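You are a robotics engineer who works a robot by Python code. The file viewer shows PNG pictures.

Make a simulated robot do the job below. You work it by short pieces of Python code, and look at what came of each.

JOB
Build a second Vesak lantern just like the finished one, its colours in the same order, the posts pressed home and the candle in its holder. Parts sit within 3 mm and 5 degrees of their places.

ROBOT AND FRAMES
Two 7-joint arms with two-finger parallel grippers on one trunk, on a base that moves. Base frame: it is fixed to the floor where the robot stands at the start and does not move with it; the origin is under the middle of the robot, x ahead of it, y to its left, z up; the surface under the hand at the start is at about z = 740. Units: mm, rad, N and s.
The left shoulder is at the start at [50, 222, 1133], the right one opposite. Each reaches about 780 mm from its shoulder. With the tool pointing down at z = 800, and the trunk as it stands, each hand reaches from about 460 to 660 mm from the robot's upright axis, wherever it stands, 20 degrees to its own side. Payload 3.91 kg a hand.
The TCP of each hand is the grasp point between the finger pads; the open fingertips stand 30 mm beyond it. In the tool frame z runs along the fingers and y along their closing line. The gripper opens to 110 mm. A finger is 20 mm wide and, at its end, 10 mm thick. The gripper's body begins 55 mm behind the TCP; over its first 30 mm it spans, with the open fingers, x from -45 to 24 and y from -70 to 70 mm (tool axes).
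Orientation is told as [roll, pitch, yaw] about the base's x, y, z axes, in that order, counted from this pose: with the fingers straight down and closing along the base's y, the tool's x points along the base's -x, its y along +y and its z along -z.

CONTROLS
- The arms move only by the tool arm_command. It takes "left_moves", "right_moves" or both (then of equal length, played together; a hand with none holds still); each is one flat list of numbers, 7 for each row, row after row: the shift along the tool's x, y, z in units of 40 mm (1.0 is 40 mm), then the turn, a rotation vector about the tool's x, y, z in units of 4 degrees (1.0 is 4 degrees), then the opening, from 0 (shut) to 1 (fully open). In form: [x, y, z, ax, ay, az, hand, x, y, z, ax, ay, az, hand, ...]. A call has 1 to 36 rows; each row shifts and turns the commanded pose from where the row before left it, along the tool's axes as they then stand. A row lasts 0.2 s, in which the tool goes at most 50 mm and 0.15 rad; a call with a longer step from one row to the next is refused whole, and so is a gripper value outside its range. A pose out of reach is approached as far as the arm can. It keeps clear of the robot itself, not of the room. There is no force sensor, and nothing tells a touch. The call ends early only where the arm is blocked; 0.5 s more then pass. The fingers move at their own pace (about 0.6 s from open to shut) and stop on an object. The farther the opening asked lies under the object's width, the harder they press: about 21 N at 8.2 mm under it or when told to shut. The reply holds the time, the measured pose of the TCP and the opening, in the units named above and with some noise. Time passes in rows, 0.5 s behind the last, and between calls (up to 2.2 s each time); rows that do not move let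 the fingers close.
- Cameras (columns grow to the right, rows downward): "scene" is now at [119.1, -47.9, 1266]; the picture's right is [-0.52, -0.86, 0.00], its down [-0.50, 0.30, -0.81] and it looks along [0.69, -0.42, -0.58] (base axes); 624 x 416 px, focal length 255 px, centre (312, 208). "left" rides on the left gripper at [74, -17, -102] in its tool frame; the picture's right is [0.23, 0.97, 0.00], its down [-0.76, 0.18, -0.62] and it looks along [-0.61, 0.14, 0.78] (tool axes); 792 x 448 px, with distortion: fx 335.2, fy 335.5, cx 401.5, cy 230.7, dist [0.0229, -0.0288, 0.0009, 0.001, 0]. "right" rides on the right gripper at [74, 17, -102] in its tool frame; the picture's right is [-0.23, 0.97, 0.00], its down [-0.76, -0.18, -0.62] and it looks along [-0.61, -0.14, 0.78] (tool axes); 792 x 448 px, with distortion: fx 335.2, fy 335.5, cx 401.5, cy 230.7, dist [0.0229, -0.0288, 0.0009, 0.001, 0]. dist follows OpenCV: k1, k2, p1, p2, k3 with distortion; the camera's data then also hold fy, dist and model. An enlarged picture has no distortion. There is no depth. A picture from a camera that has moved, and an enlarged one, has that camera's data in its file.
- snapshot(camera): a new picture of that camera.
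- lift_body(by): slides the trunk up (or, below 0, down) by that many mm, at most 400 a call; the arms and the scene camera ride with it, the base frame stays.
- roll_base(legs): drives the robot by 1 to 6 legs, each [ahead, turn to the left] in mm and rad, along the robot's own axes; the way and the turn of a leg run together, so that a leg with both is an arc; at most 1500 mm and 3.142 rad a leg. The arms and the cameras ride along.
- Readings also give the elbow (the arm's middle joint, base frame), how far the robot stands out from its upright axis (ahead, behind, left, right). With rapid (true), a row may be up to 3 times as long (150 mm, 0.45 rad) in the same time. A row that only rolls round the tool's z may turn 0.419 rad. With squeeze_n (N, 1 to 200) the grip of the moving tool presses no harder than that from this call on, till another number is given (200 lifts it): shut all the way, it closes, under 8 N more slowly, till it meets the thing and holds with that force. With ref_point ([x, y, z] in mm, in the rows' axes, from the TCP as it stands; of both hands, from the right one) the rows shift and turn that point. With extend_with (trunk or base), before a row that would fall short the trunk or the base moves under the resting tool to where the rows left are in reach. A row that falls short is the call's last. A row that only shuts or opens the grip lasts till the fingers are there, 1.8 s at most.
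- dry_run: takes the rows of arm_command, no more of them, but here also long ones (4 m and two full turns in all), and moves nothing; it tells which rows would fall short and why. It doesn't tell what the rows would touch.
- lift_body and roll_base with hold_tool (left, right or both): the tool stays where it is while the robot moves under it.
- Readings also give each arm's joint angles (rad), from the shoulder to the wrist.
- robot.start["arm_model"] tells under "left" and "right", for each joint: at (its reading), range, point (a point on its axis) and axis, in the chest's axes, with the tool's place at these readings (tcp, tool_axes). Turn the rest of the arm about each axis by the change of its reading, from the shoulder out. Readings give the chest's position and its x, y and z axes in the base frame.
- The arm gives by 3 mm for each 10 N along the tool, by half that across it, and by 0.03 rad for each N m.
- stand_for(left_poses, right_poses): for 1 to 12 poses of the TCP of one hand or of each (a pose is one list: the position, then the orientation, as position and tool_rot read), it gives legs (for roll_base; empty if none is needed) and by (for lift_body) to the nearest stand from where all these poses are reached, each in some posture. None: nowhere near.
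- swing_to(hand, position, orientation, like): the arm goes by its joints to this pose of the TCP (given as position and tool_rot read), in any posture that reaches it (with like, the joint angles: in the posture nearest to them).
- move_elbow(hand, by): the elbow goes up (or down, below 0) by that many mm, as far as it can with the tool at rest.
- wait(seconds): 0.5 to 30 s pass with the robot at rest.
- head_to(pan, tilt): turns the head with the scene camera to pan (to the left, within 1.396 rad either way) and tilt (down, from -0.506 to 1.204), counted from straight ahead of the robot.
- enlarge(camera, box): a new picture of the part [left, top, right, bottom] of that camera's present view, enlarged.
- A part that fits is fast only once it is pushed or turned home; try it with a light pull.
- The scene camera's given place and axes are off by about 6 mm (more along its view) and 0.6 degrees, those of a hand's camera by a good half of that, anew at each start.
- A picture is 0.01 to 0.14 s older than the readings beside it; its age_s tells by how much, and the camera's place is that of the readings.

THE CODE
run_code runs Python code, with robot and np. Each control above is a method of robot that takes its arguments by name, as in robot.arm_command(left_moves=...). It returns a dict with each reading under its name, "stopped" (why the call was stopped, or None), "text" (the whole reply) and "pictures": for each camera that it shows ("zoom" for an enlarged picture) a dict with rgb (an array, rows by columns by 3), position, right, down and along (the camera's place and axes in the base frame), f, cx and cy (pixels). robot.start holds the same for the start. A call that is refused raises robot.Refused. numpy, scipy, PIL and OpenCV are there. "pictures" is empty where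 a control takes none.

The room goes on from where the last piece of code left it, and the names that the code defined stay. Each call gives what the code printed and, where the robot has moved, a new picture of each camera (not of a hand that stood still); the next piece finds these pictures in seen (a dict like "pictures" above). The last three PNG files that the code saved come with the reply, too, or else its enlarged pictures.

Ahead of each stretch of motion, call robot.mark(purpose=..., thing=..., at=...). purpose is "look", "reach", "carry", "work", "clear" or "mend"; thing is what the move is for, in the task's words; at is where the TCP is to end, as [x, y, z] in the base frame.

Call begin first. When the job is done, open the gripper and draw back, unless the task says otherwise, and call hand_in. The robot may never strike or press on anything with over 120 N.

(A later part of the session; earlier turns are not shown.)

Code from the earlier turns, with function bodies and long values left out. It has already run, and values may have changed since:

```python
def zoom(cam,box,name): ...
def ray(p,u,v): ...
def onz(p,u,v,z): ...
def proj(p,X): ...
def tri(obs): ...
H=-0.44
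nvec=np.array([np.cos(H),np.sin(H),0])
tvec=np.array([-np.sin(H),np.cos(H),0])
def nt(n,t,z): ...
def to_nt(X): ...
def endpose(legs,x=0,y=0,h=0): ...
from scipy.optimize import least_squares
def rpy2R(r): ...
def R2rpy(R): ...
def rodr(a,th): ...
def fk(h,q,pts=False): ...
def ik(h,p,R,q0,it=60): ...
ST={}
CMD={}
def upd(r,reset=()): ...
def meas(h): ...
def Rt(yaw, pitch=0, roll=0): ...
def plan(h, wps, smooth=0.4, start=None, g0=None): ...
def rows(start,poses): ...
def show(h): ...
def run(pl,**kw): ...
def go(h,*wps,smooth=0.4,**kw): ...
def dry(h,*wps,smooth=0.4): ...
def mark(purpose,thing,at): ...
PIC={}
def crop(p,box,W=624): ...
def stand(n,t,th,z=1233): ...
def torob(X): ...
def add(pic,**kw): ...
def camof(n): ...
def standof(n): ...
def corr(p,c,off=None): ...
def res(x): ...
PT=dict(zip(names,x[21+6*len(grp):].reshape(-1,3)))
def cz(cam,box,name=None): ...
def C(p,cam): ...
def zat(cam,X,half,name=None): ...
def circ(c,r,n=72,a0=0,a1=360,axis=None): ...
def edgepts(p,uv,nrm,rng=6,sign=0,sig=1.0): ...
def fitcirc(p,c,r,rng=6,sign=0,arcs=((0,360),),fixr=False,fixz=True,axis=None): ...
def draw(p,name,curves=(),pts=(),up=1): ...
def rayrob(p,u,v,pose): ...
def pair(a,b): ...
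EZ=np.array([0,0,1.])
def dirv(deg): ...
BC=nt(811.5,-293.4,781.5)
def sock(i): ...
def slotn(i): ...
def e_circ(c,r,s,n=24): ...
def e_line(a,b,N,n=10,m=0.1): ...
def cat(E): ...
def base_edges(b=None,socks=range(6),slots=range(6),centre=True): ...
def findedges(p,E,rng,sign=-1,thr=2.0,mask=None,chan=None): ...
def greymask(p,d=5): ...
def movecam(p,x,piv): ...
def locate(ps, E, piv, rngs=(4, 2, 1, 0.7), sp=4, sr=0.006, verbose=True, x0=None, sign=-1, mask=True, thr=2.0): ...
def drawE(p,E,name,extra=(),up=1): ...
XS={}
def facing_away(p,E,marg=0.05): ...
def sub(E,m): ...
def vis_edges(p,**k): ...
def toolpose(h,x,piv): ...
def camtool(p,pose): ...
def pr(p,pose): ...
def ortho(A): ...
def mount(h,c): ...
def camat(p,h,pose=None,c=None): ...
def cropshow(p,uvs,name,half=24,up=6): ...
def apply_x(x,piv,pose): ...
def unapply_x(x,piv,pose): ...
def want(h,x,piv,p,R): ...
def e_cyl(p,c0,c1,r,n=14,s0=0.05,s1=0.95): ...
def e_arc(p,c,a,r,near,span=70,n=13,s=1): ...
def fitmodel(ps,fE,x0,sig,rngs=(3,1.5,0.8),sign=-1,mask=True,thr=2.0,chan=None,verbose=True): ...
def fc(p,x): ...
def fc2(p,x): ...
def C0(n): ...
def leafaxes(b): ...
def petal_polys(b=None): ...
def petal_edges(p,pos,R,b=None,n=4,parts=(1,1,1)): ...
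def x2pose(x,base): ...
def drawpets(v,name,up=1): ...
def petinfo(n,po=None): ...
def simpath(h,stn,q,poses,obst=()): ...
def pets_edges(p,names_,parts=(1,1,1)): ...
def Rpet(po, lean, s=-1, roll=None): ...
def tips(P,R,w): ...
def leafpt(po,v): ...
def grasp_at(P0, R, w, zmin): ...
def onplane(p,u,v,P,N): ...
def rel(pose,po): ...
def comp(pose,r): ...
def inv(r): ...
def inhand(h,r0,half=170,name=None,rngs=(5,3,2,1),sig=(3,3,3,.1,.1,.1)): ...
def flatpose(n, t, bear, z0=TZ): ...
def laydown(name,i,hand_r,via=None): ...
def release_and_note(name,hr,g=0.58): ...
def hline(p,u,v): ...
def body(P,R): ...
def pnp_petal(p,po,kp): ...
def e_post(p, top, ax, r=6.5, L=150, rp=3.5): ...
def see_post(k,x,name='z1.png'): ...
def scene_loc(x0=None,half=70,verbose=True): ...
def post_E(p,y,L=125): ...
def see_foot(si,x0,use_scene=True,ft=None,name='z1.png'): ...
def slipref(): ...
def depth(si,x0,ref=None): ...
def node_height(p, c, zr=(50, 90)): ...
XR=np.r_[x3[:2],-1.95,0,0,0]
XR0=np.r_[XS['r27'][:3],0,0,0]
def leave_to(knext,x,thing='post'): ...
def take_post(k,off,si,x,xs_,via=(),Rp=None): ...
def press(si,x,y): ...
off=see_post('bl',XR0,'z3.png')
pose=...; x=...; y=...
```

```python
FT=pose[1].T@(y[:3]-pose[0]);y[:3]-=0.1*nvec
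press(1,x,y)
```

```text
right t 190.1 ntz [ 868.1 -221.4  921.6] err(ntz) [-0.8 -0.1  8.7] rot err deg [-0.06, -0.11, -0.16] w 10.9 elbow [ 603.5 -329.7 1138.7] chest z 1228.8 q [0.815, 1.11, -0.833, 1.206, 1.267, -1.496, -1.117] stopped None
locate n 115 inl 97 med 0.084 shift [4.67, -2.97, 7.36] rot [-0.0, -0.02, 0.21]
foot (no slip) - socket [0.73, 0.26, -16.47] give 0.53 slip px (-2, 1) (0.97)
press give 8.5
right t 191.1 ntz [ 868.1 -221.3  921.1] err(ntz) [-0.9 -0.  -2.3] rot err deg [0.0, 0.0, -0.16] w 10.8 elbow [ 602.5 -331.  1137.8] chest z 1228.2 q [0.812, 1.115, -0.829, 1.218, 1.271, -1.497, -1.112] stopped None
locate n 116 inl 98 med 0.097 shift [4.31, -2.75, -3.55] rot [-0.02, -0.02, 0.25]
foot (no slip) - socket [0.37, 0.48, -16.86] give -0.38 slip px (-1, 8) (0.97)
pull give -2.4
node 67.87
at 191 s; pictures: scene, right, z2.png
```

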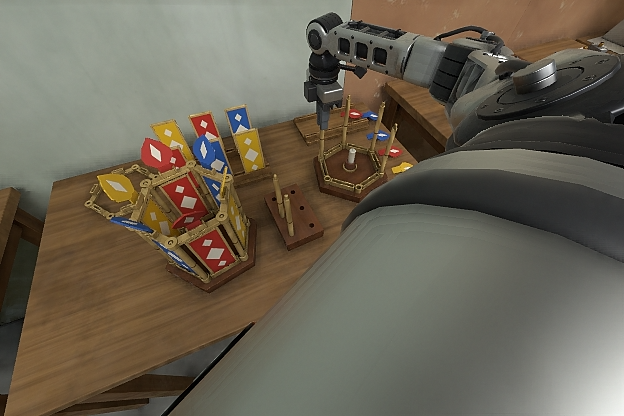

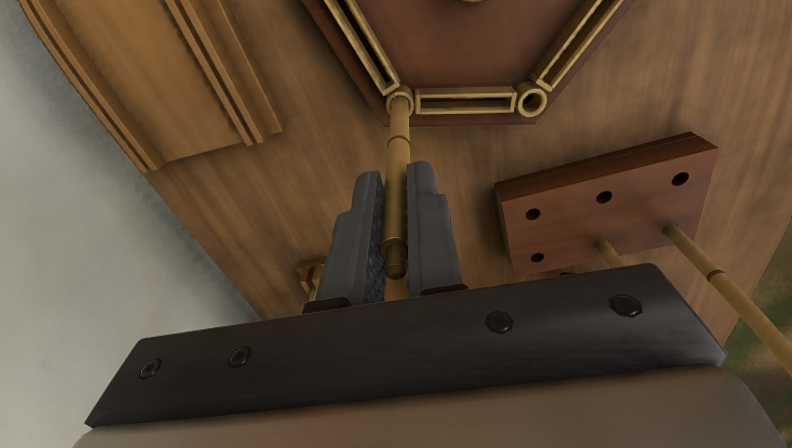

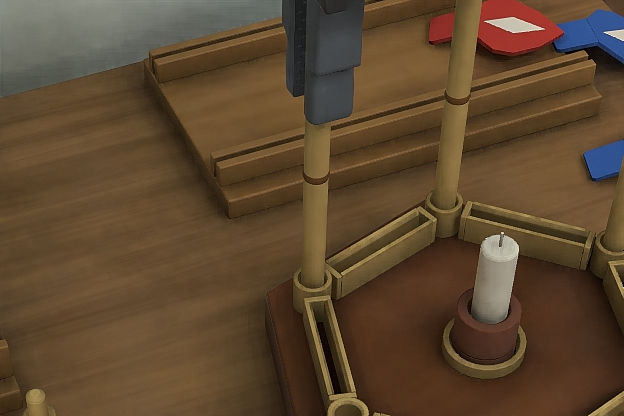

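```python
FT=np.array([0.,0,155.])
leave_to('ml',XR0);off=see_post('ml',XR0,'z3.png')
if np.linalg.norm(off)<3:
    r=take_post('ml',off,5,XR0,np.r_[nt(4.3,-3.6,-1.5),0,0,0])
    x,y,pose=see_foot(5,XR)
```

```text
right t 191.7 ntz [ 867.9 -221.2  924.5] err(ntz) [-1.1  0.1  1.1] rot err deg [0.0, 0.0, -0.16] w 28.8 elbow [ 602.4 -332.9 1139.9] chest z 1228.5 q [0.815, 1.117, -0.827, 1.22, 1.271, -1.503, -1.112] stopped None
right t 194.6 ntz [707.8 -44.4 974.4] err(ntz) [-2.3  0.7  0.3] rot err deg [0.0, 0.0, -0.16] w 28.8 elbow [ 609.1 -314.2 1126.7] chest z 1228.9 q [0.815, 1.04, -0.881, 2.012, 1.251, -1.726, -0.286] stopped None
fit n 50 inl 41 med 0.054
post offset [ 0.6 -0.9 -1.8]
right t 196.1 ntz [709.  -44.6 907. ] err(ntz) [-1.7  1.4  0.9] rot err deg [0.0, 0.0, -0.16] w 28.8 elbow [ 602.5 -311.6 1107.1] chest z 1228.2 q [0.735, 1.023, -0.988, 1.932, 1.14, -1.559, -0.318] stopped None
right t 196.7 ntz [709.2 -44.6 906.7] err(ntz) [-1.5  1.5  0.6] rot err deg [0.0, 0.0, -0.16] w 10.9 elbow [ 602.5 -311.6 1107.1] chest z 1228.2 q [0.735, 1.021, -0.988, 1.932, 1.14, -1.559, -0.319] stopped None
right t 200.2 ntz [ 716.7 -269.8  943.3] err(ntz) [-0.   1.4  0.8] rot err deg [0.0, 0.0, -0.16] w 10.9 elbow [ 503.8 -419.3 1265.8] chest z 1228.2 q [0.581, 1.754, -1.037, 1.929, 1.564, -1.101, -0.883] stopped None
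locate n 209 inl 173 med 0.102 shift [4.24, -4.07, -0.84] rot [-0.11, -0.02, 0.28]
fit n 143 inl 138 med 0.03
foot - socket [-0.32, -0.81, 5.05] tilt [-0.   0.1] in tool [  0.3   0.2 155.1]
at 200 s; pictures: scene, right, z3.png, z1.png, z2.png
```

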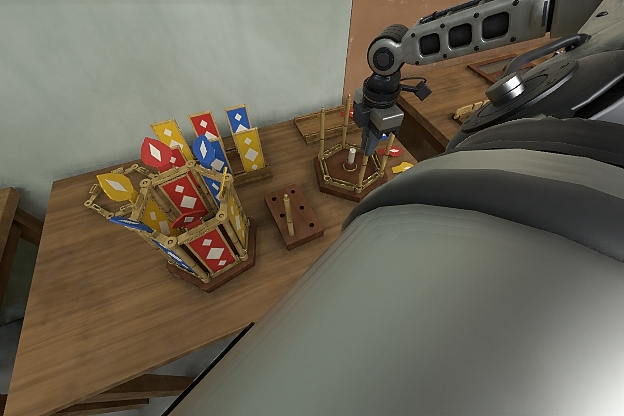

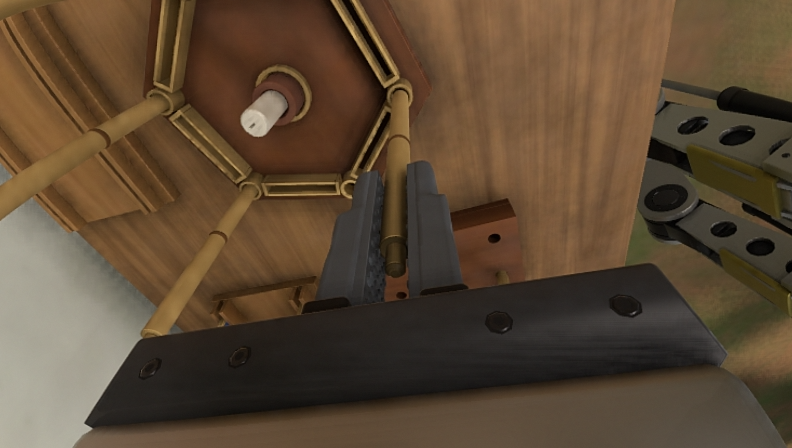

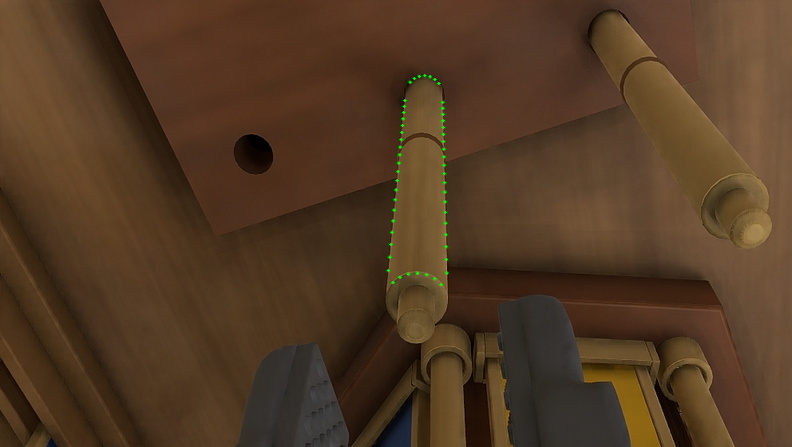

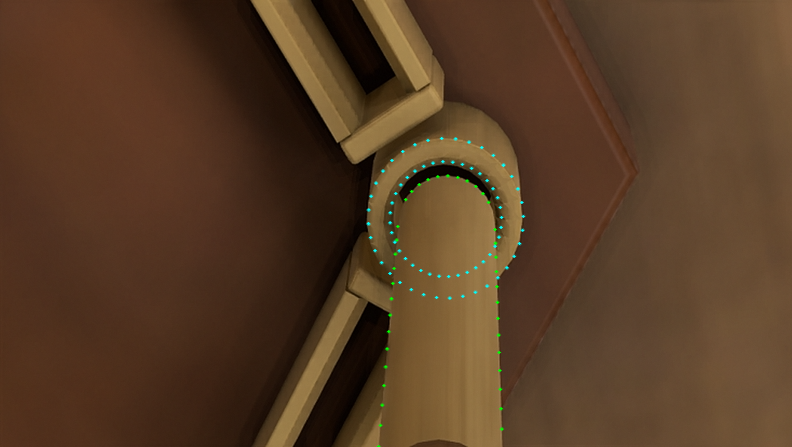

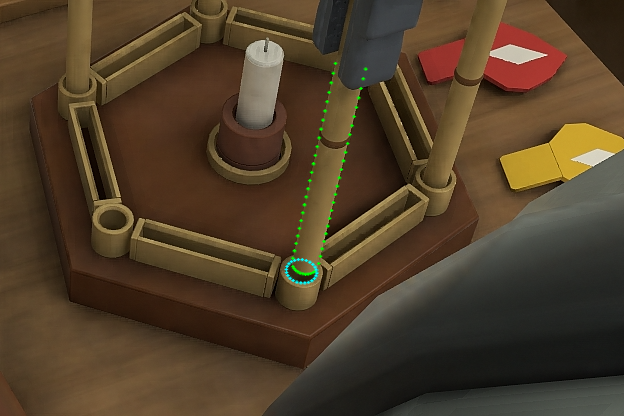

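```python
FT=pose[1].T@(y[:3]-pose[0]);y[:3]-=0.1*nvec
press(5,x,y)
```

```text
right t 202.3 ntz [ 717.4 -269.3  920.4] err(ntz) [0.4 1.3 8. ] rot err deg [-0.0, -0.06, -0.1] w 11.4 elbow [ 512.6 -412.8 1255.1] chest z 1226.8 q [0.552, 1.709, -1.061, 1.894, 1.522, -1.054, -0.871] stopped None
locate n 192 inl 158 med 0.096 shift [4.69, -3.63, 5.98] rot [-0.14, -0.08, 0.1]
foot (no slip) - socket [0.53, 0.27, -18.19] give -1.18 slip px (0, 20) (0.94)
press give 6.8
right t 203.1 ntz [ 717.3 -269.3  920.4] err(ntz) [ 0.3  1.2 -0.9] rot err deg [0.06, -0.06, 0.01] w 10.8 elbow [ 510.9 -417.1 1253.6] chest z 1226.0 q [0.552, 1.714, -1.061, 1.902, 1.524, -1.054, -0.869] stopped None
locate n 197 inl 159 med 0.11 shift [4.36, -3.59, -3.3] rot [-0.17, -0.04, 0.16]
foot (no slip) - socket [0.18, 0.32, -18.65] give -0.46 slip px (0, 20) (0.89)
pull give -2.5
node 67.91
at 203 s; pictures: scene, right, z2.png
```

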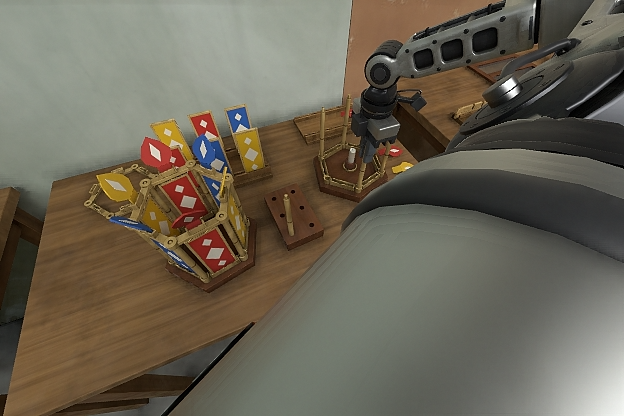

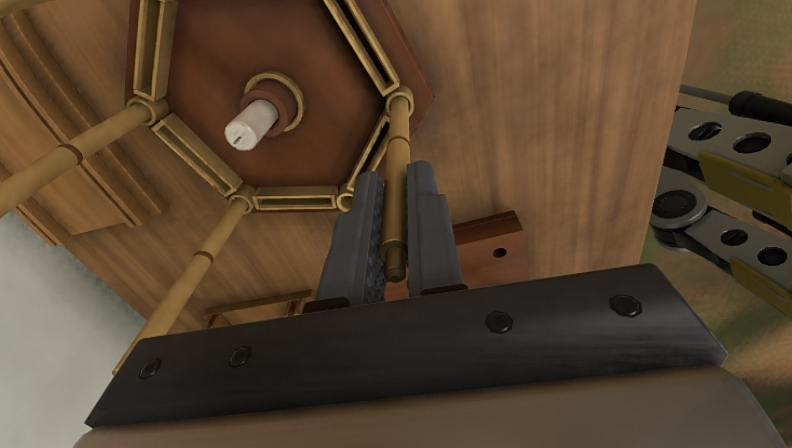

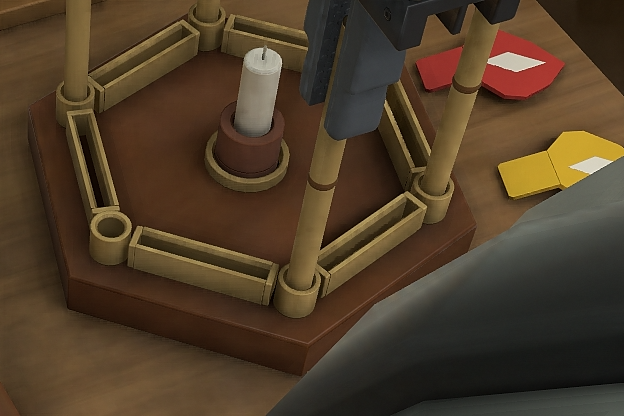

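```python
FT=np.array([0.,0,155.])
leave_to('fl',XR0);off=see_post('fl',XR0,'z3.png')
if np.linalg.norm(off)<3:
    r=take_post('fl',off,0,XR0,np.r_[nt(4.1,-3.6,-1.2),0,0,0])
    x,y,pose=see_foot(0,XR)
```

```text
right t 203.8 ntz [ 717.2 -269.4  922.8] err(ntz) [0.2 1.2 1.5] rot err deg [0.06, -0.06, 0.01] w 29.1 elbow [ 509.9 -415.8 1255.5] chest z 1226.3 q [0.553, 1.716, -1.058, 1.902, 1.527, -1.058, -0.871] stopped None
right t 206.7 ntz [648.7 -49.7 974.2] err(ntz) [-1.3  0.2  0.1] rot err deg [0.06, -0.06, 0.01] w 29.1 elbow [ 598.7 -330.1 1134.5] chest z 1226.1 q [0.775, 1.122, -0.911, 2.246, 1.271, -1.702, -0.112] stopped None
fit n 52 inl 43 med 0.068
post offset [ 0.7  0.3 -2. ]
right t 208.3 ntz [650.7 -49.  905.8] err(ntz) [ 0.1  0.6 -0.3] rot err deg [0.06, -0.06, 0.01] w 29.1 elbow [ 589.7 -329.2 1111.1] chest z 1226.1 q [0.649, 1.086, -1.0, 2.155, 1.096, -1.553, -0.152] stopped None
right t 209.3 ntz [650.7 -49.  905.8] err(ntz) [ 0.1  0.6 -0.3] rot err deg [0.06, -0.06, 0.01] w 10.9 elbow [ 589.7 -329.2 1111.1] chest z 1226.1 q [0.649, 1.086, -1.0, 2.155, 1.096, -1.553, -0.152] stopped None
right t 212.7 ntz [ 778.1 -202.3  943.2] err(ntz) [-0.2 -0.1  1. ] rot err deg [0.06, -0.06, 0.01] w 10.9 elbow [ 560.3 -383.  1182. ] chest z 1226.1 q [0.642, 1.391, -0.834, 1.737, 1.396, -1.415, -0.805] stopped None
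locate n 109 inl 87 med 0.08 shift [4.11, -3.38, -1.32] rot [-0.05, -0.03, 0.14]
fit n 139 inl 129 med 0.037
foot - socket [-0.31, -1.1, 4.15] tilt [-0. -0.] in tool [  1.3   0.3 155.2]
at 213 s; pictures: scene, right, z3.png, z1.png, z2.png
```

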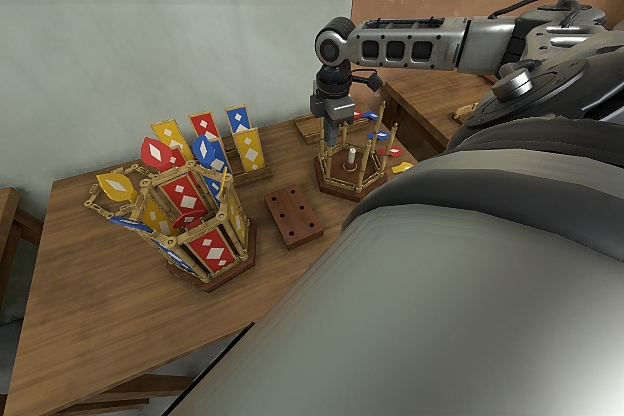

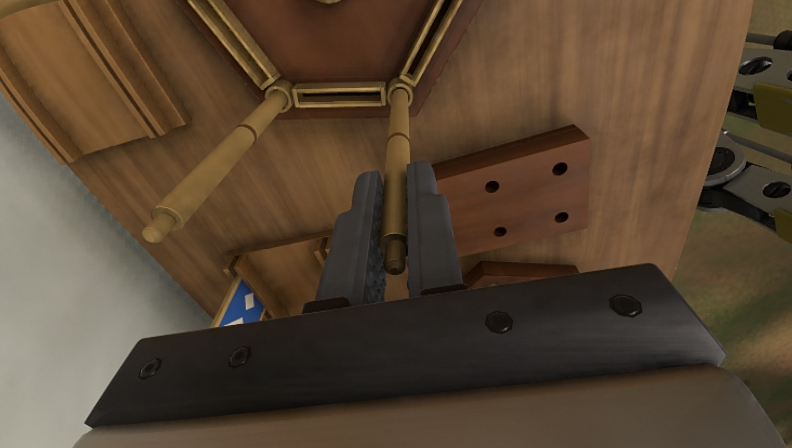

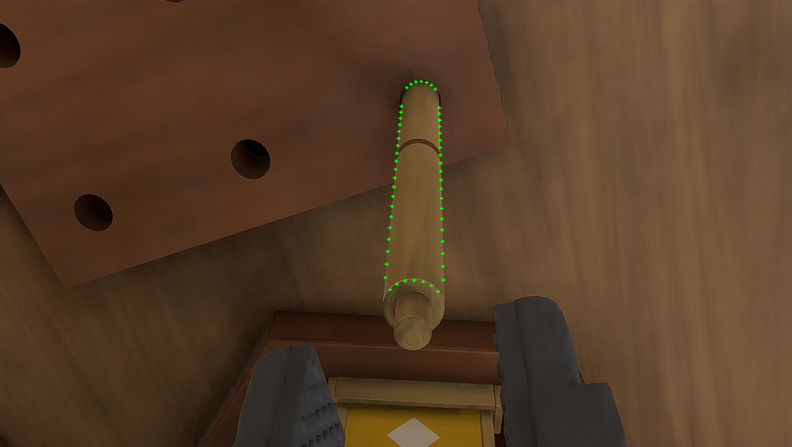

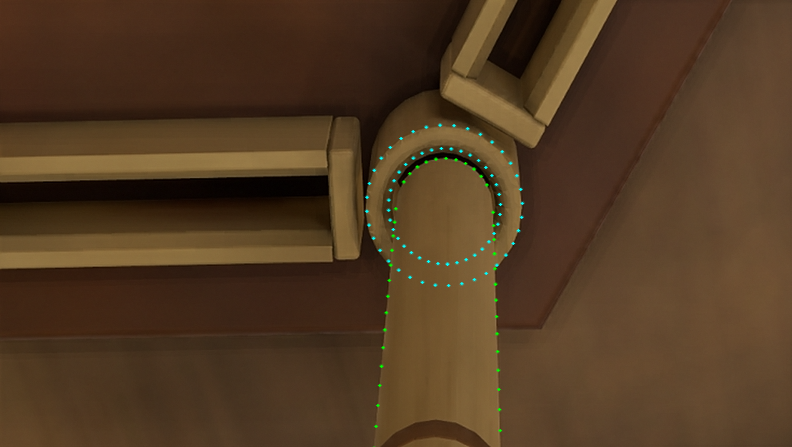

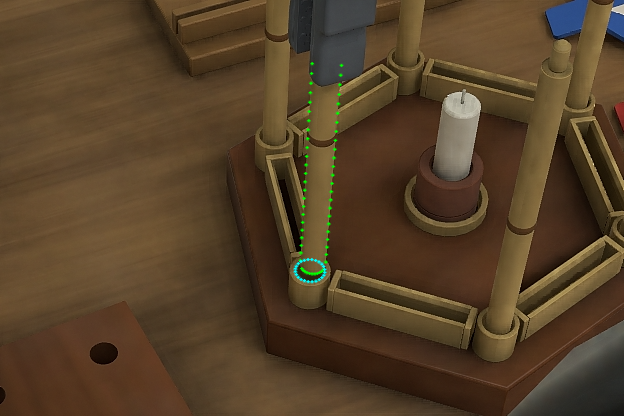

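```python
FT=pose[1].T@(y[:3]-pose[0]);y[:3]-=0.05*nvec
press(0,x,y)
```

```text
right t 214.6 ntz [ 778.  -199.4  921. ] err(ntz) [-0.5  1.8  8. ] rot err deg [-0.06, -0.17, -0.22] w 11.0 elbow [ 561.9 -380.8 1171.4] chest z 1227.8 q [0.613, 1.36, -0.85, 1.705, 1.367, -1.37, -0.808] stopped None
locate n 108 inl 85 med 0.079 shift [4.55, -3.0, 7.39] rot [-0.05, -0.02, 0.05]
foot (no slip) - socket [0.45, 0.2, -16.29] give 0.71 slip px (-1, 7) (0.98)
press give 8.7
right t 215.6 ntz [ 777.9 -199.5  921. ] err(ntz) [-0.7  1.7 -2.8] rot err deg [0.17, -0.0, -0.1] w 11.0 elbow [ 561.1 -382.8 1173.6] chest z 1226.1 q [0.613, 1.367, -0.85, 1.714, 1.37, -1.372, -0.805] stopped None
locate n 108 inl 87 med 0.104 shift [4.08, -2.84, -4.13] rot [-0.06, -0.03, 0.14]
foot (no slip) - socket [-0.02, 0.36, -17.09] give -0.81 slip px (-1, 14) (0.98)
pull give -2.8
node 68.02
at 216 s; pictures: scene, right, z2.png
```

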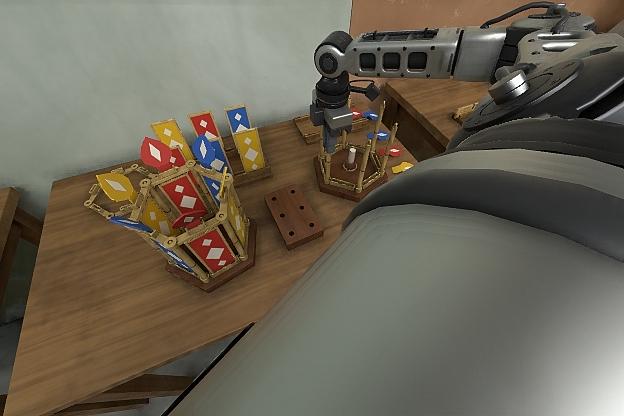

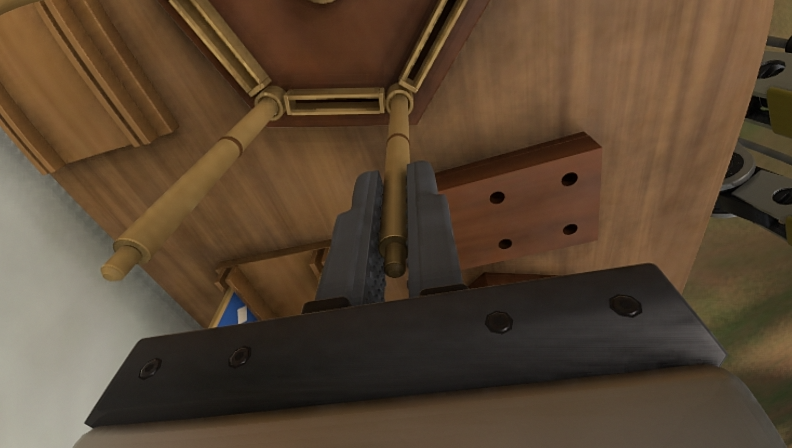

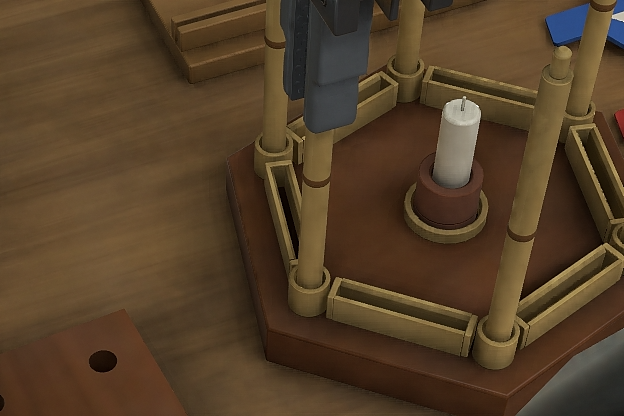

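```python
p0=CMD['right'][0]
mark('clear','post',nt(720,-300,1120))
go('right',dict(g=0.26,T=0.1),smooth=0)
go('right',dict(p=p0+[0,0,75],v=170),dict(p=nt(735,-330,1120),R=Rt(40),g=0.7))
PIC['r30']=zat('right',BC+[0,0,70],230,'z1.png')
p=camat(PIC['r30'],'right');XS['r30']=locate(p,vis_edges(p),BC,(4,2,1,0.7),x0=XR)
V30=movecam(p,XS['r30'],BC)
xs=scene_loc();PIC['s30']=zat('scene',BC+[0,0,90],85,'z2.png');S30=movecam(C(PIC['s30'],'scene'),xs,BC)
PIC['s30_pan']=zat('scene',nt(950,70,860),80,'z3.png');S30p=movecam(C(PIC['s30_pan'],'scene'),xs,BC)
PIN=[]
for i in range(6):
    f=sock(i)-[0,0,16.5]
    def fE(p,y):
        top=sock(i)+[y[0],y[1],151.5+y[2]];ax=(top-f)/np.linalg.norm(top-f)
        return cat([e_cyl(p,f+ax*30,top,6,20),e_cyl(p,top,top+ax*9,3.5,4,0.4,0.9),e_arc(p,top,ax,5.7,True,50,5,-1)])
    y=fitmodel([V30,S30],fE,[0,0,0],[2,2,1],(2.5,1.5,1),sign=0,thr=2,verbose=False);PIN.append(y);print(i,np.round(to_nt(y),2).tolist(),node_height(S30,sock(i)).round(1))
```

```text
right t 216.3 ntz [ 777.4 -200.4  923.9] err(ntz) [-1.2  0.8  0.1] rot err deg [0.23, 0.11, -0.05] w 29.1 elbow [ 561.1 -383.5 1174.9] chest z 1226.5 q [0.614, 1.368, -0.846, 1.714, 1.375, -1.377, -0.81] stopped None
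right t 218.9 ntz [ 735.7 -329.1 1121. ] err(ntz) [0.7 0.9 1. ] rot err deg [-0.02, 0.21, 0.05] w 77.1 elbow [ 466.1 -426.7 1290.1] chest z 1228.3 q [0.864, 1.899, -0.803, 1.761, 1.796, -1.618, -0.283] stopped None
locate n 337 inl 207 med 0.17 shift [3.45, -3.39, -1.12] rot [-0.1, 0.14, 0.24]
locate n 287 inl 225 med 0.137 shift [4.81, -0.43, -1.58] rot [0.06, 0.09, 0.39]
0 [-0.33, 0.04, 1.24] 68.0
1 [-0.26, 0.26, 1.17] 67.9
2 [-0.22, 0.25, 1.09] 67.9
3 [-0.6, 0.42, 1.25] 67.7
4 [-0.64, 0.42, 1.33] 67.8
5 [-0.33, 0.08, 1.16] 68.0
at 219 s; pictures: scene, right, z1.png, z2.png, z3.png
```

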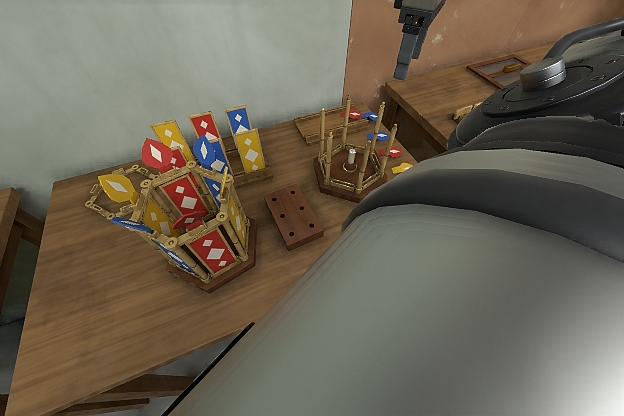

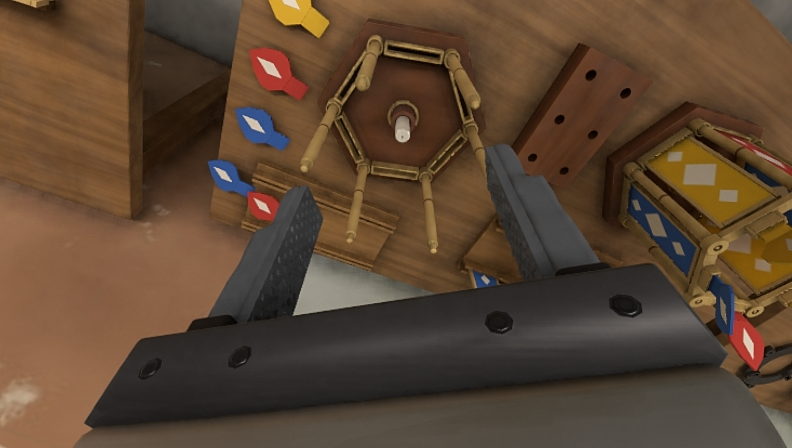

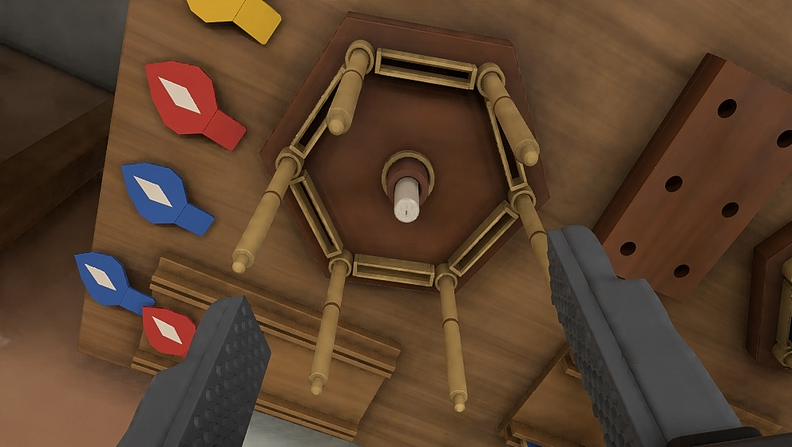

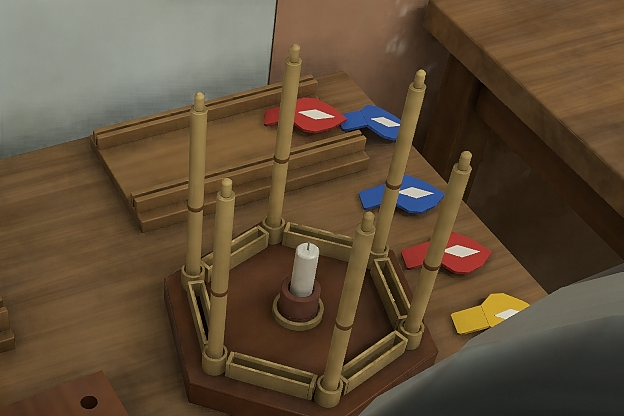

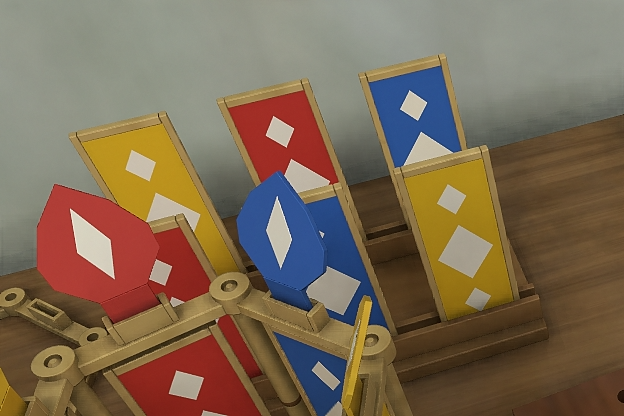

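```python
mark('reach','panel',nt(895,-22,1100))
r=upd(robot.roll_base(legs=[[0,-1.772]]),('left','right'));print(r['stopped'])
x,y,h=ST['robot x, y, heading'];print(to_nt([x,y,0]),np.degrees(h-H),to_nt(ST['chest position']));show('left')
r=upd(robot.head_to(pan=0.7,tilt=0.85))
PIC['l31']=robot.snapshot(camera='left')['pictures']['left']
PIC['l31_base']=zat('left',BC+[0,0,50],170,'z1.png')
PIC['s31']=zat('scene',BC+[0,0,70],85,'z2.png')
```

```text
None
[240.2  25.7   0. ] -76.08879519337333 [ 240.1   28.6 1228.3]
left t 223.6 ntz [ 885.4  -36.  1099.5] err(ntz) [0. 0. 0.] rot err deg [0.0, 0.0, 0.0] w 26.9 elbow [ 717.5  195.6 1251.5] chest z 1228.3 q [1.408, 1.97, -1.285, 1.641, 1.646, -1.702, -0.578] stopped None
at 226 s; pictures: scene, right, left, z1.png, z2.png
```

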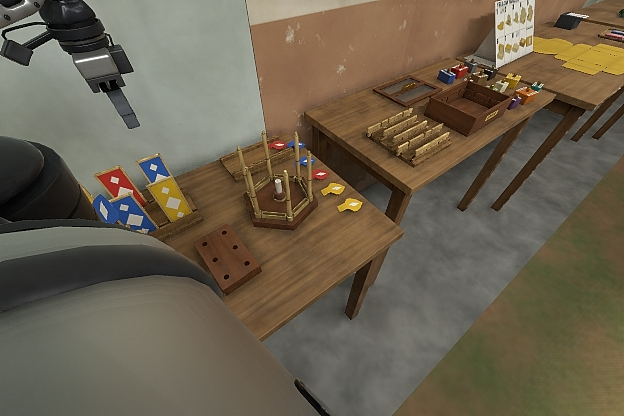

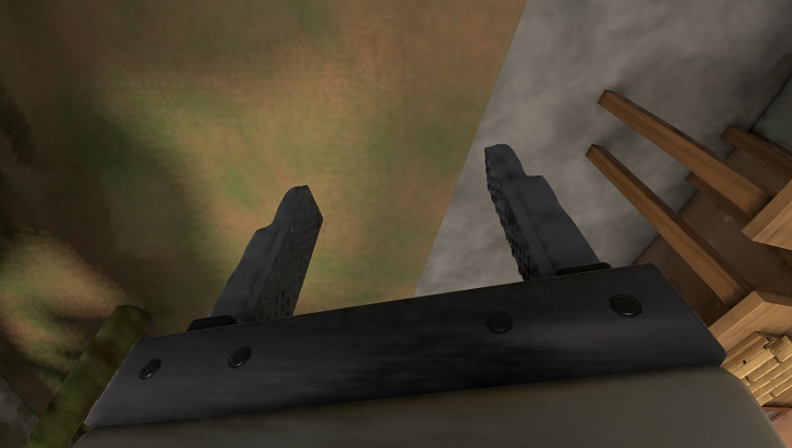

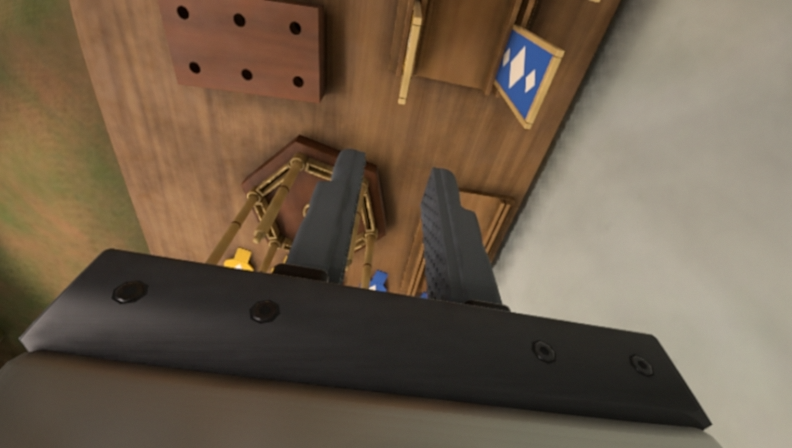

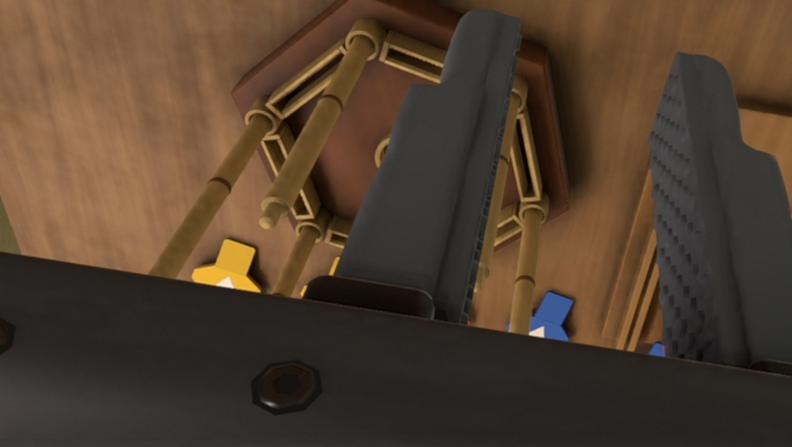

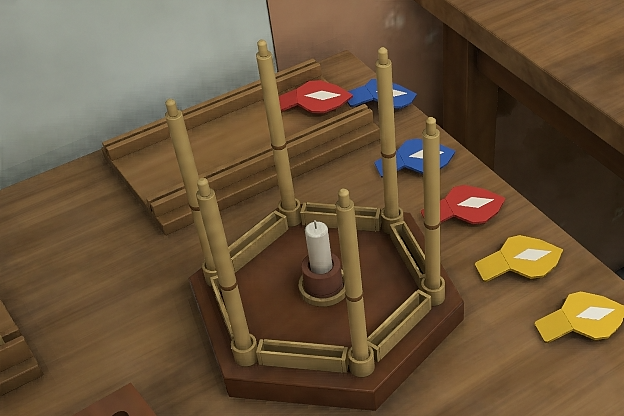

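```python
p=C(PIC['s31'],'scene');XS['s31']=locate(p,vis_edges(p),BC,(8,6,4,2,1.5,1),x0=XS['s27'])
XW=np.r_[nt(4.2,-3.5,-1.3),0,0,0]
PIC['l31_pan']=zoom('left',[350,0,610,150],'z1.png')
PN=dict(hw=31.,ht=3.,z1=-37.,z2=-83.,z3=-129.,a1=11.3,a2=21.,e=1.,fw=5.,Hh=166.)
def panel_edges(p,pos,R,b=None,bottom=False,zmax=140,top=True,dia=True):
    b=b or PN;cam=R.T@(p['position']-pos);sd=np.sign(cam[1]);E=[];ex,ey,ez=np.eye(3);hw,ht=b['hw'],b['ht']
    if dia and abs(cam[1])>0.25*np.linalg.norm(cam):
        for zc,a in ((b['z1'],b['a1']),(b['z2'],b['a2']),(b['z3'],b['a1'])):
            V=[np.array([a*np.cos(t),sd*b['e'],zc+a*np.sin(t)]) for t in np.arange(5)*np.pi/2]
            for i in range(4):
                N=(V[i]+V[i+1])/2-[0,sd*b['e'],zc];E.append(e_line(V[i],V[i+1],N/np.linalg.norm(N),4,0.2))
    # outline of the frame
    for s in (1,-1):
        if abs(cam[1])>ht: yy=(-sd if (cam[0]-s*hw)*s>0 else sd)*ht;E.append(e_line(np.array([s*hw,yy,-3]),np.array([s*hw,yy,-zmax]),s*ex,16,0.02))
    if top:
        E.append(e_line(np.array([-hw,-sd*ht,0]),np.array([hw,-sd*ht,0]),-sd*ey,10))
        E.append(e_line(np.array([-hw,sd*ht,0]),np.array([hw,sd*ht,0]),sd*ey,10))
        s=-np.sign(cam[0]);E.append(e_line(np.array([s*hw,-ht,0]),np.array([s*hw,ht,0]),s*ex,3,0.3))
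    if bottom: E.append(e_line(np.array([-hw,sd*ht,-b['Hh']]),np.array([hw,sd*ht,-b['Hh']]),-ez,10))
    E=cat(E);return E[0]@R.T+pos,E[1]@R.T,E[2]@R.T
PAN={}
for k in ('FY','FB','FR','BB','BR','BY'):
    r_=PT[k+'r'];l_=PT[k+'l'] if k+'l' in PT else r_+61.5*dirv(92)
    X=dirv(92.);PAN[k]=(np.r_[((r_+l_)/2)[:2],917.5],np.array([X,np.cross(EZ,X),EZ]).T)
VN={'s3':movecam(C0('s3_pan'),XS['s3_base'],BC),'s2':movecam(C0('s2_pan'),XS['s2_base'],BC),'s30':movecam(C(PIC['s30_pan'],'scene'),XS['s27'],BC),
    'l3':movecam(C(PIC['l3_pan'],'left'),np.r_[nt(2.1,-1.1,0),0,0,0],BC),'l31':camat(PIC['l31_pan'],'left',apply_x(XW,BC,CMD['left']))}
VU={'FY':['s3','s2','s30','l3'],'FB':['s3','l3'],'FR':['l3','s3'],'BB':['s3','s2','s30','l3'],'BR':['s3','s2','s30','l3'],'BY':['s3','s30','l3']}
pk2=['hw','ht','z1','z2','z3','a1','a2'];kn=list(PAN);vs=list(VN);VO={v:np.zeros(2) for v in vs}
for rg in (5,3,2,1.5,1):
    F={}
    for n in kn:
        for v in VU[n]:
            p=VN[v];E=panel_edges(p,*PAN[n]);s=p['f']/((E[0].mean(0)-p['position'])@p['along'])
            e,nn_,ok=findedges(p,E,max(2.5,rg*s),0,6);F[n,v]=(e,nn_,ok,s)
    def er(x):
        b=dict(PN);b.update(zip(pk2,x[:7]));out=[];o2=7+36
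        for i,n in enumerate(kn):
            po=x2pose(x[7+6*i:][:6],PAN[n])
            for v in VU[n]:
                e,nn_,ok,s=F[n,v];j=vs.index(v);P=panel_edges(VN[v],*po,b)[0]
                out.append(((proj(VN[v],P[ok])+s*x[o2+2*j:o2+2*j+2]-e[ok])*nn_[ok]).sum(1)/s)
        return np.concatenate(out)
    x0=np.r_[[PN[k] for k in pk2],np.zeros(36+2*len(vs))];sg=np.r_[1,0.7,3,3,3,2,2,[3,3,1,.02,.02,.02]*6,[0.8]*(2*len(vs))]
    wt=1/np.sqrt(1+(er(x0)/(rg/3))**2)
    x=least_squares(lambda x:np.r_[er(x)*wt/0.3,(x-x0)/sg],x0,x_scale=sg,max_nfev=2).x
    med=np.median(np.abs(er(x)));PN.update(zip(pk2,x[:7]))
    for i,n in enumerate(kn):PAN[n]=x2pose(x[7+6*i:][:6],PAN[n])
print(round(med,3),{k:round(float(v),2) for k,v in PN.items()})
for n in kn: print(n,to_nt(PAN[n][0]),'width bearing',np.degrees(np.arctan2(PAN[n][1][:,0]@tvec,PAN[n][1][:,0]@nvec)).round(1),'lean',np.degrees(to_nt(PAN[n][1][:,2]))[:2])
drawE(VN['s3'],cat([panel_edges(VN['s3'],*PAN[n]) for n in kn]),'z2.png',up=2)
drawE(VN['l31'],cat([panel_edges(VN['l31'],*PAN[n]) for n in ('FY','BB')]),'z3.png')
```

```text
locate n 287 inl 212 med 0.134 shift [5.81, -1.81, -2.21] rot [0.07, 0.09, 0.38]
0.354 {'hw': 31.0, 'ht': 0.83, 'z1': -33.93, 'z2': -82.87, 'z3': -130.24, 'a1': 11.43, 'a2': 22.71, 'e': 1.0, 'fw': 5.0, 'Hh': 166.0}
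FY [895.9 -22.6 917.1] width bearing 91.9 lean [0.2 0. ]
FB [893.4  73.4 918.1] width bearing 90.8 lean [-0.1  0.9]
FR [899.5 168.3 918.3] width bearing 89.7 lean [ 1.1 -0.1]
BB [1005.3  -20.4  916.7] width bearing 91.8 lean [-0.8  0.1]
BR [1011.8   74.8  917.2] width bearing 91.8 lean [ 1.5 -0.1]
BY [1010.7  171.   915.6] width bearing 90.8 lean [1.2 0.1]
at 226 s; pictures: z1.png, z2.png, z3.png
```

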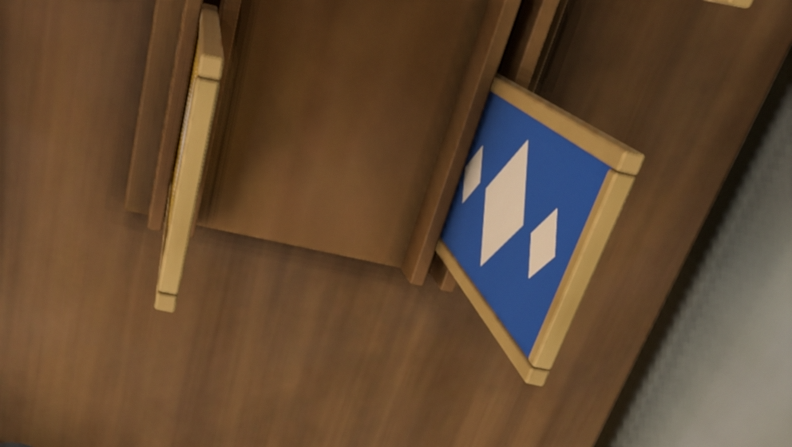

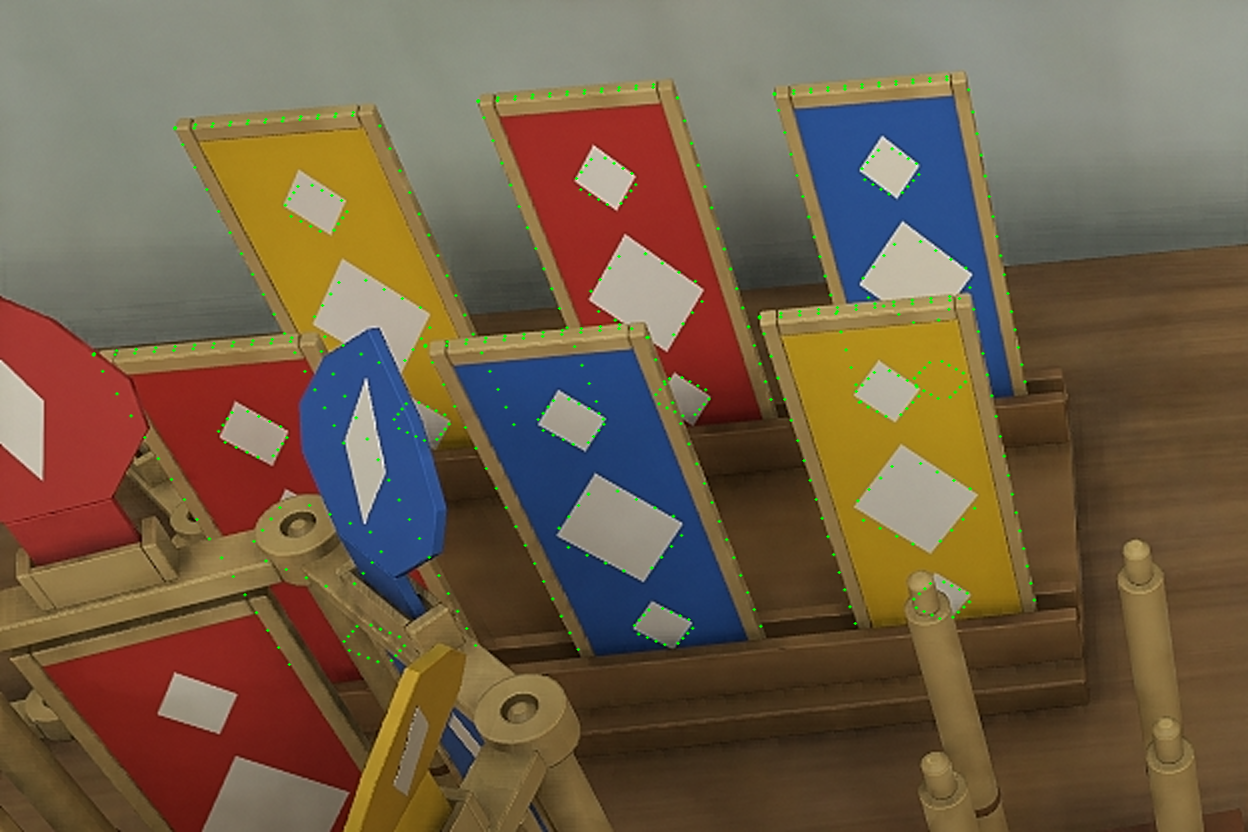

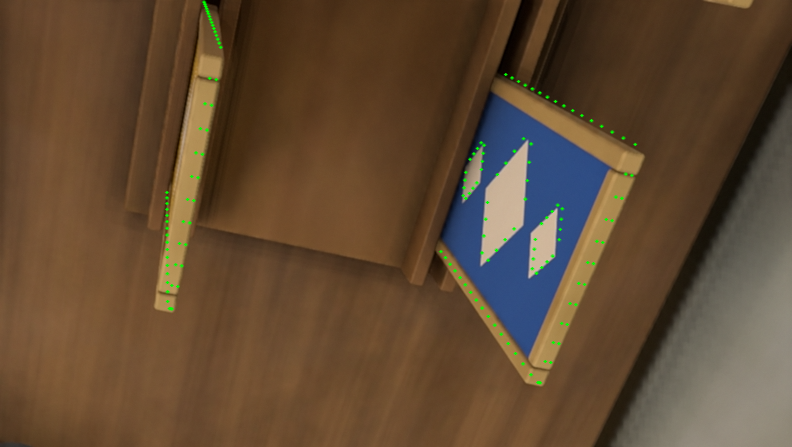

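```python
PN.update(ht=2.5,a1=10.5,a2=20.,b1=13.,b2=25.,z1=-34.5,z2=-83.,z3=-131.5,e=0.7)
def panel_edges(p,pos,R,b=None,bottom=False,zmax=140,top=True,dia=True):
    b=b or PN;cam=R.T@(p['position']-pos);sd=np.sign(cam[1]);E=[];ex,ey,ez=np.eye(3);hw,ht=b['hw'],b['ht']
    if dia and abs(cam[1])>0.2*np.linalg.norm(cam):
        for zc,a,c in ((b['z1'],b['a1'],b['b1']),(b['z2'],b['a2'],b['b2']),(b['z3'],b['a1'],b['b1'])):
            V=[np.array([a*np.cos(t),sd*b['e'],zc+c*np.sin(t)]) for t in np.arange(5)*np.pi/2]
            for i in range(4):
                N=(V[i]+V[i+1])/2-[0,sd*b['e'],zc];E.append(e_line(V[i],V[i+1],N/np.linalg.norm(N),4,0.2))
    for s in (1,-1):
        if abs(cam[1])>8: yy=(-sd if (cam[0]-s*hw)*s>0 else sd)*ht;E.append(e_line(np.array([s*hw,yy,-3]),np.array([s*hw,yy,-zmax]),s*ex,16,0.02))
    if top:
        E.append(e_line(np.array([-hw,-sd*ht,0]),np.array([hw,-sd*ht,0]),-sd*ey,10))
        if abs(cam[1])<0.2*np.linalg.norm(cam):E.append(e_line(np.array([-hw,sd*ht,0]),np.array([hw,sd*ht,0]),sd*ey,10))
        s=-np.sign(cam[0]);E.append(e_line(np.array([s*hw,-ht,0]),np.array([s*hw,ht,0]),s*ex,3,0.3))
    if bottom: E.append(e_line(np.array([-hw,sd*ht,-b['Hh']]),np.array([hw,sd*ht,-b['Hh']]),-ez,10))
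    E=cat(E);return E[0]@R.T+pos,E[1]@R.T,E[2]@R.T
pk2=['hw','z1','z2','z3','a1','a2','b1','b2'];m_=len(pk2)
VN['l31']=camat(PIC['l31_pan'],'left',apply_x(np.r_[nt(5.2,-5,-1.3),0,0,0],BC,CMD['left']))
VU['FY']=['s3','s2','s30','l3','l31'];VU['BB']=['s3','s2','s30','l3','l31'];VU['BR']=['s3','s2','s30','l3']
for rg in (3,2,1.5,1,0.8):
    F={}
    for n in kn:
        for v in VU[n]:
            p=VN[v];E=panel_edges(p,*PAN[n]);s=p['f']/((E[0].mean(0)-p['position'])@p['along'])
            e,nn_,ok=findedges(p,E,max(2.5,rg*s),0,8);F[n,v]=(e,nn_,ok,s)
    def er(x):
        b=dict(PN);b.update(zip(pk2,x[:m_]));out=[];o2=m_+36
        for i,n in enumerate(kn):
            po=x2pose(x[m_+6*i:][:6],PAN[n])
            for v in VU[n]:
                e,nn_,ok,s=F[n,v];j=vs.index(v);p=movecam(VN[v],np.r_[x[o2+3*j:o2+3*j+3],0,0,0],BC);P=panel_edges(VN[v],*PAN[n],b)[0]
                P=(P-PAN[n][0])@PAN[n][1]@po[1].T+po[0]
                out.append(((proj(p,P[ok])-e[ok])*nn_[ok]).sum(1)/s)
        return np.concatenate(out)
    x0=np.r_[[PN[k] for k in pk2],np.zeros(36+3*len(vs))];sg=np.r_[1,3,3,3,2,2,2,2,[3,3,1,.02,.02,.02]*6,np.repeat([0.3 if v[0]=='s' else 1.5 for v in vs],3)]
    wt=1/np.sqrt(1+(er(x0)/(rg/3))**2)
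    x=least_squares(lambda x:np.r_[er(x)*wt/0.3,(x-x0)/sg],x0,x_scale=sg,max_nfev=2).x
    med=np.median(np.abs(er(x)));PN.update(zip(pk2,x[:m_]))
    for i,n in enumerate(kn):PAN[n]=x2pose(x[m_+6*i:][:6],PAN[n])
    for j,v in enumerate(vs):VN[v]=movecam(VN[v],np.r_[x[m_+36+3*j:][:3],0,0,0],BC)
print(round(med,3),{k:round(float(v),2) for k,v in PN.items()})
for n in kn: print(n,to_nt(PAN[n][0]),'width bearing',np.degrees(np.arctan2(PAN[n][1][:,0]@tvec,PAN[n][1][:,0]@nvec)).round(1),'lean',np.degrees(to_nt(PAN[n][1][:,2]))[:2])
XW=np.r_[VN['l31']['position']-camat(PIC['l31_pan'],'left')['position'],0,0,0];print(to_nt(XW[:3]))
drawE(VN['l3'],cat([panel_edges(VN['l3'],*PAN[n]) for n in kn]),'z2.png')
drawE(VN['l31'],cat([panel_edges(VN['l31'],*PAN[n]) for n in ('FY','BB')]),'z3.png')
```

```text
0.136 {'hw': 30.79, 'ht': 2.5, 'z1': -33.51, 'z2': -83.07, 'z3': -132.53, 'a1': 10.29, 'a2': 20.31, 'e': 0.7, 'fw': 5.0, 'Hh': 166.0, 'b1': 13.29, 'b2': 26.67}
FY [894.8 -22.6 917.2] width bearing 91.2 lean [-1.6 -0.1]
FB [892.8  72.5 917.3] width bearing 91.5 lean [-1.6 -0.1]
FR [899.5 167.9 917.7] width bearing 91.6 lean [ 1.5 -0.1]
BB [1004.9  -20.4  917.4] width bearing 91.4 lean [-1.4 -0. ]
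BR [1011.8   74.9  917.5] width bearing 91.8 lean [ 1.4 -0. ]
BY [1009.9  170.   917.6] width bearing 91.4 lean [ 1.4 -0.2]
[ 4.2 -2.1  0.9]
at 226 s; pictures: z2.png, z3.png
```

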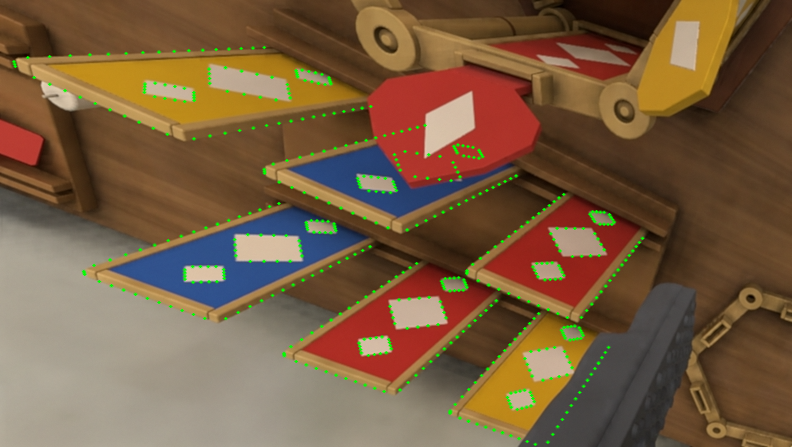

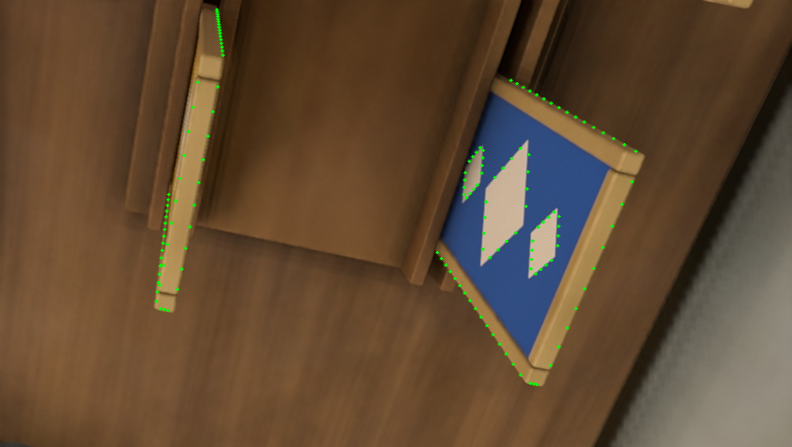

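```python
XW=np.r_[nt(4.2,-2.1,-0.8),0,0,0]
GD=6.
def pan_grasp(po):
    X,Y,Z=po[1].T   # X points to +t: camera side
    return po[0]-GD*Z,np.array([X,np.cross(-Z,X),-Z]).T
def see_panel(k,name='z1.png'):
    pz=zat('left',PAN[k][0]-[0,0,25],170);p=camat(pz,'left',apply_x(XW,BC,CMD['left']))
    po=PAN[k]
    def fE(p,x):
        q=x2pose(x,po);E=panel_edges(p,*q,dia=False);ex,ey,ez=q[1].T;hw=PN['hw']
        E2=[e_line(q[0]+hw*ex+s*2.5*ey-3*ez,q[0]+hw*ex+s*2.5*ey-145*ez,s*ey,14,0.02) for s in(1,-1)]
        return cat([E]+E2)
    x=fitmodel(p,fE,np.zeros(6),[3,3,1,.005,.005,.01],(3,2,1,0.6),sign=0,thr=3)
    drawE(p,fE(p,x),name);print('panel offset',to_nt(x[:3]),np.round(np.degrees(to_nt(x[3:])),2).tolist())
    return x2pose(x,po)
k='FY';Pg,Rg=pan_grasp(PAN[k]);Pc,Rc=unapply_x(XW,BC,(Pg,Rg))
mark('reach','yellow panel',Pc)
w=[dict(p=Pc-Rc[:,2]*110,R=Rc,g=0.22),dict(p=Pc-Rc[:,2]*50,v=140)]
d=dry('left',*w,dict(p=Pc))
r=go('left',*w,squeeze_n=200)
po=see_panel(k)
```

```text
dry 8 every row is in reach
left t 227.4 ntz [890.4 -19.6 962.4] err(ntz) [1.  0.9 0.4] rot err deg [-0.06, -0.04, 0.04] w 24.2 elbow [ 716.8  197.9 1246.1] chest z 1228.2 q [1.372, 1.972, -1.719, 1.646, 1.602, -1.22, -0.559] stopped None
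fit n 50 inl 39 med 0.143
panel offset [-0.4  0.3  0.2] [-0.02, -0.58, 0.3]
at 227 s; pictures: scene, left, z1.png
```

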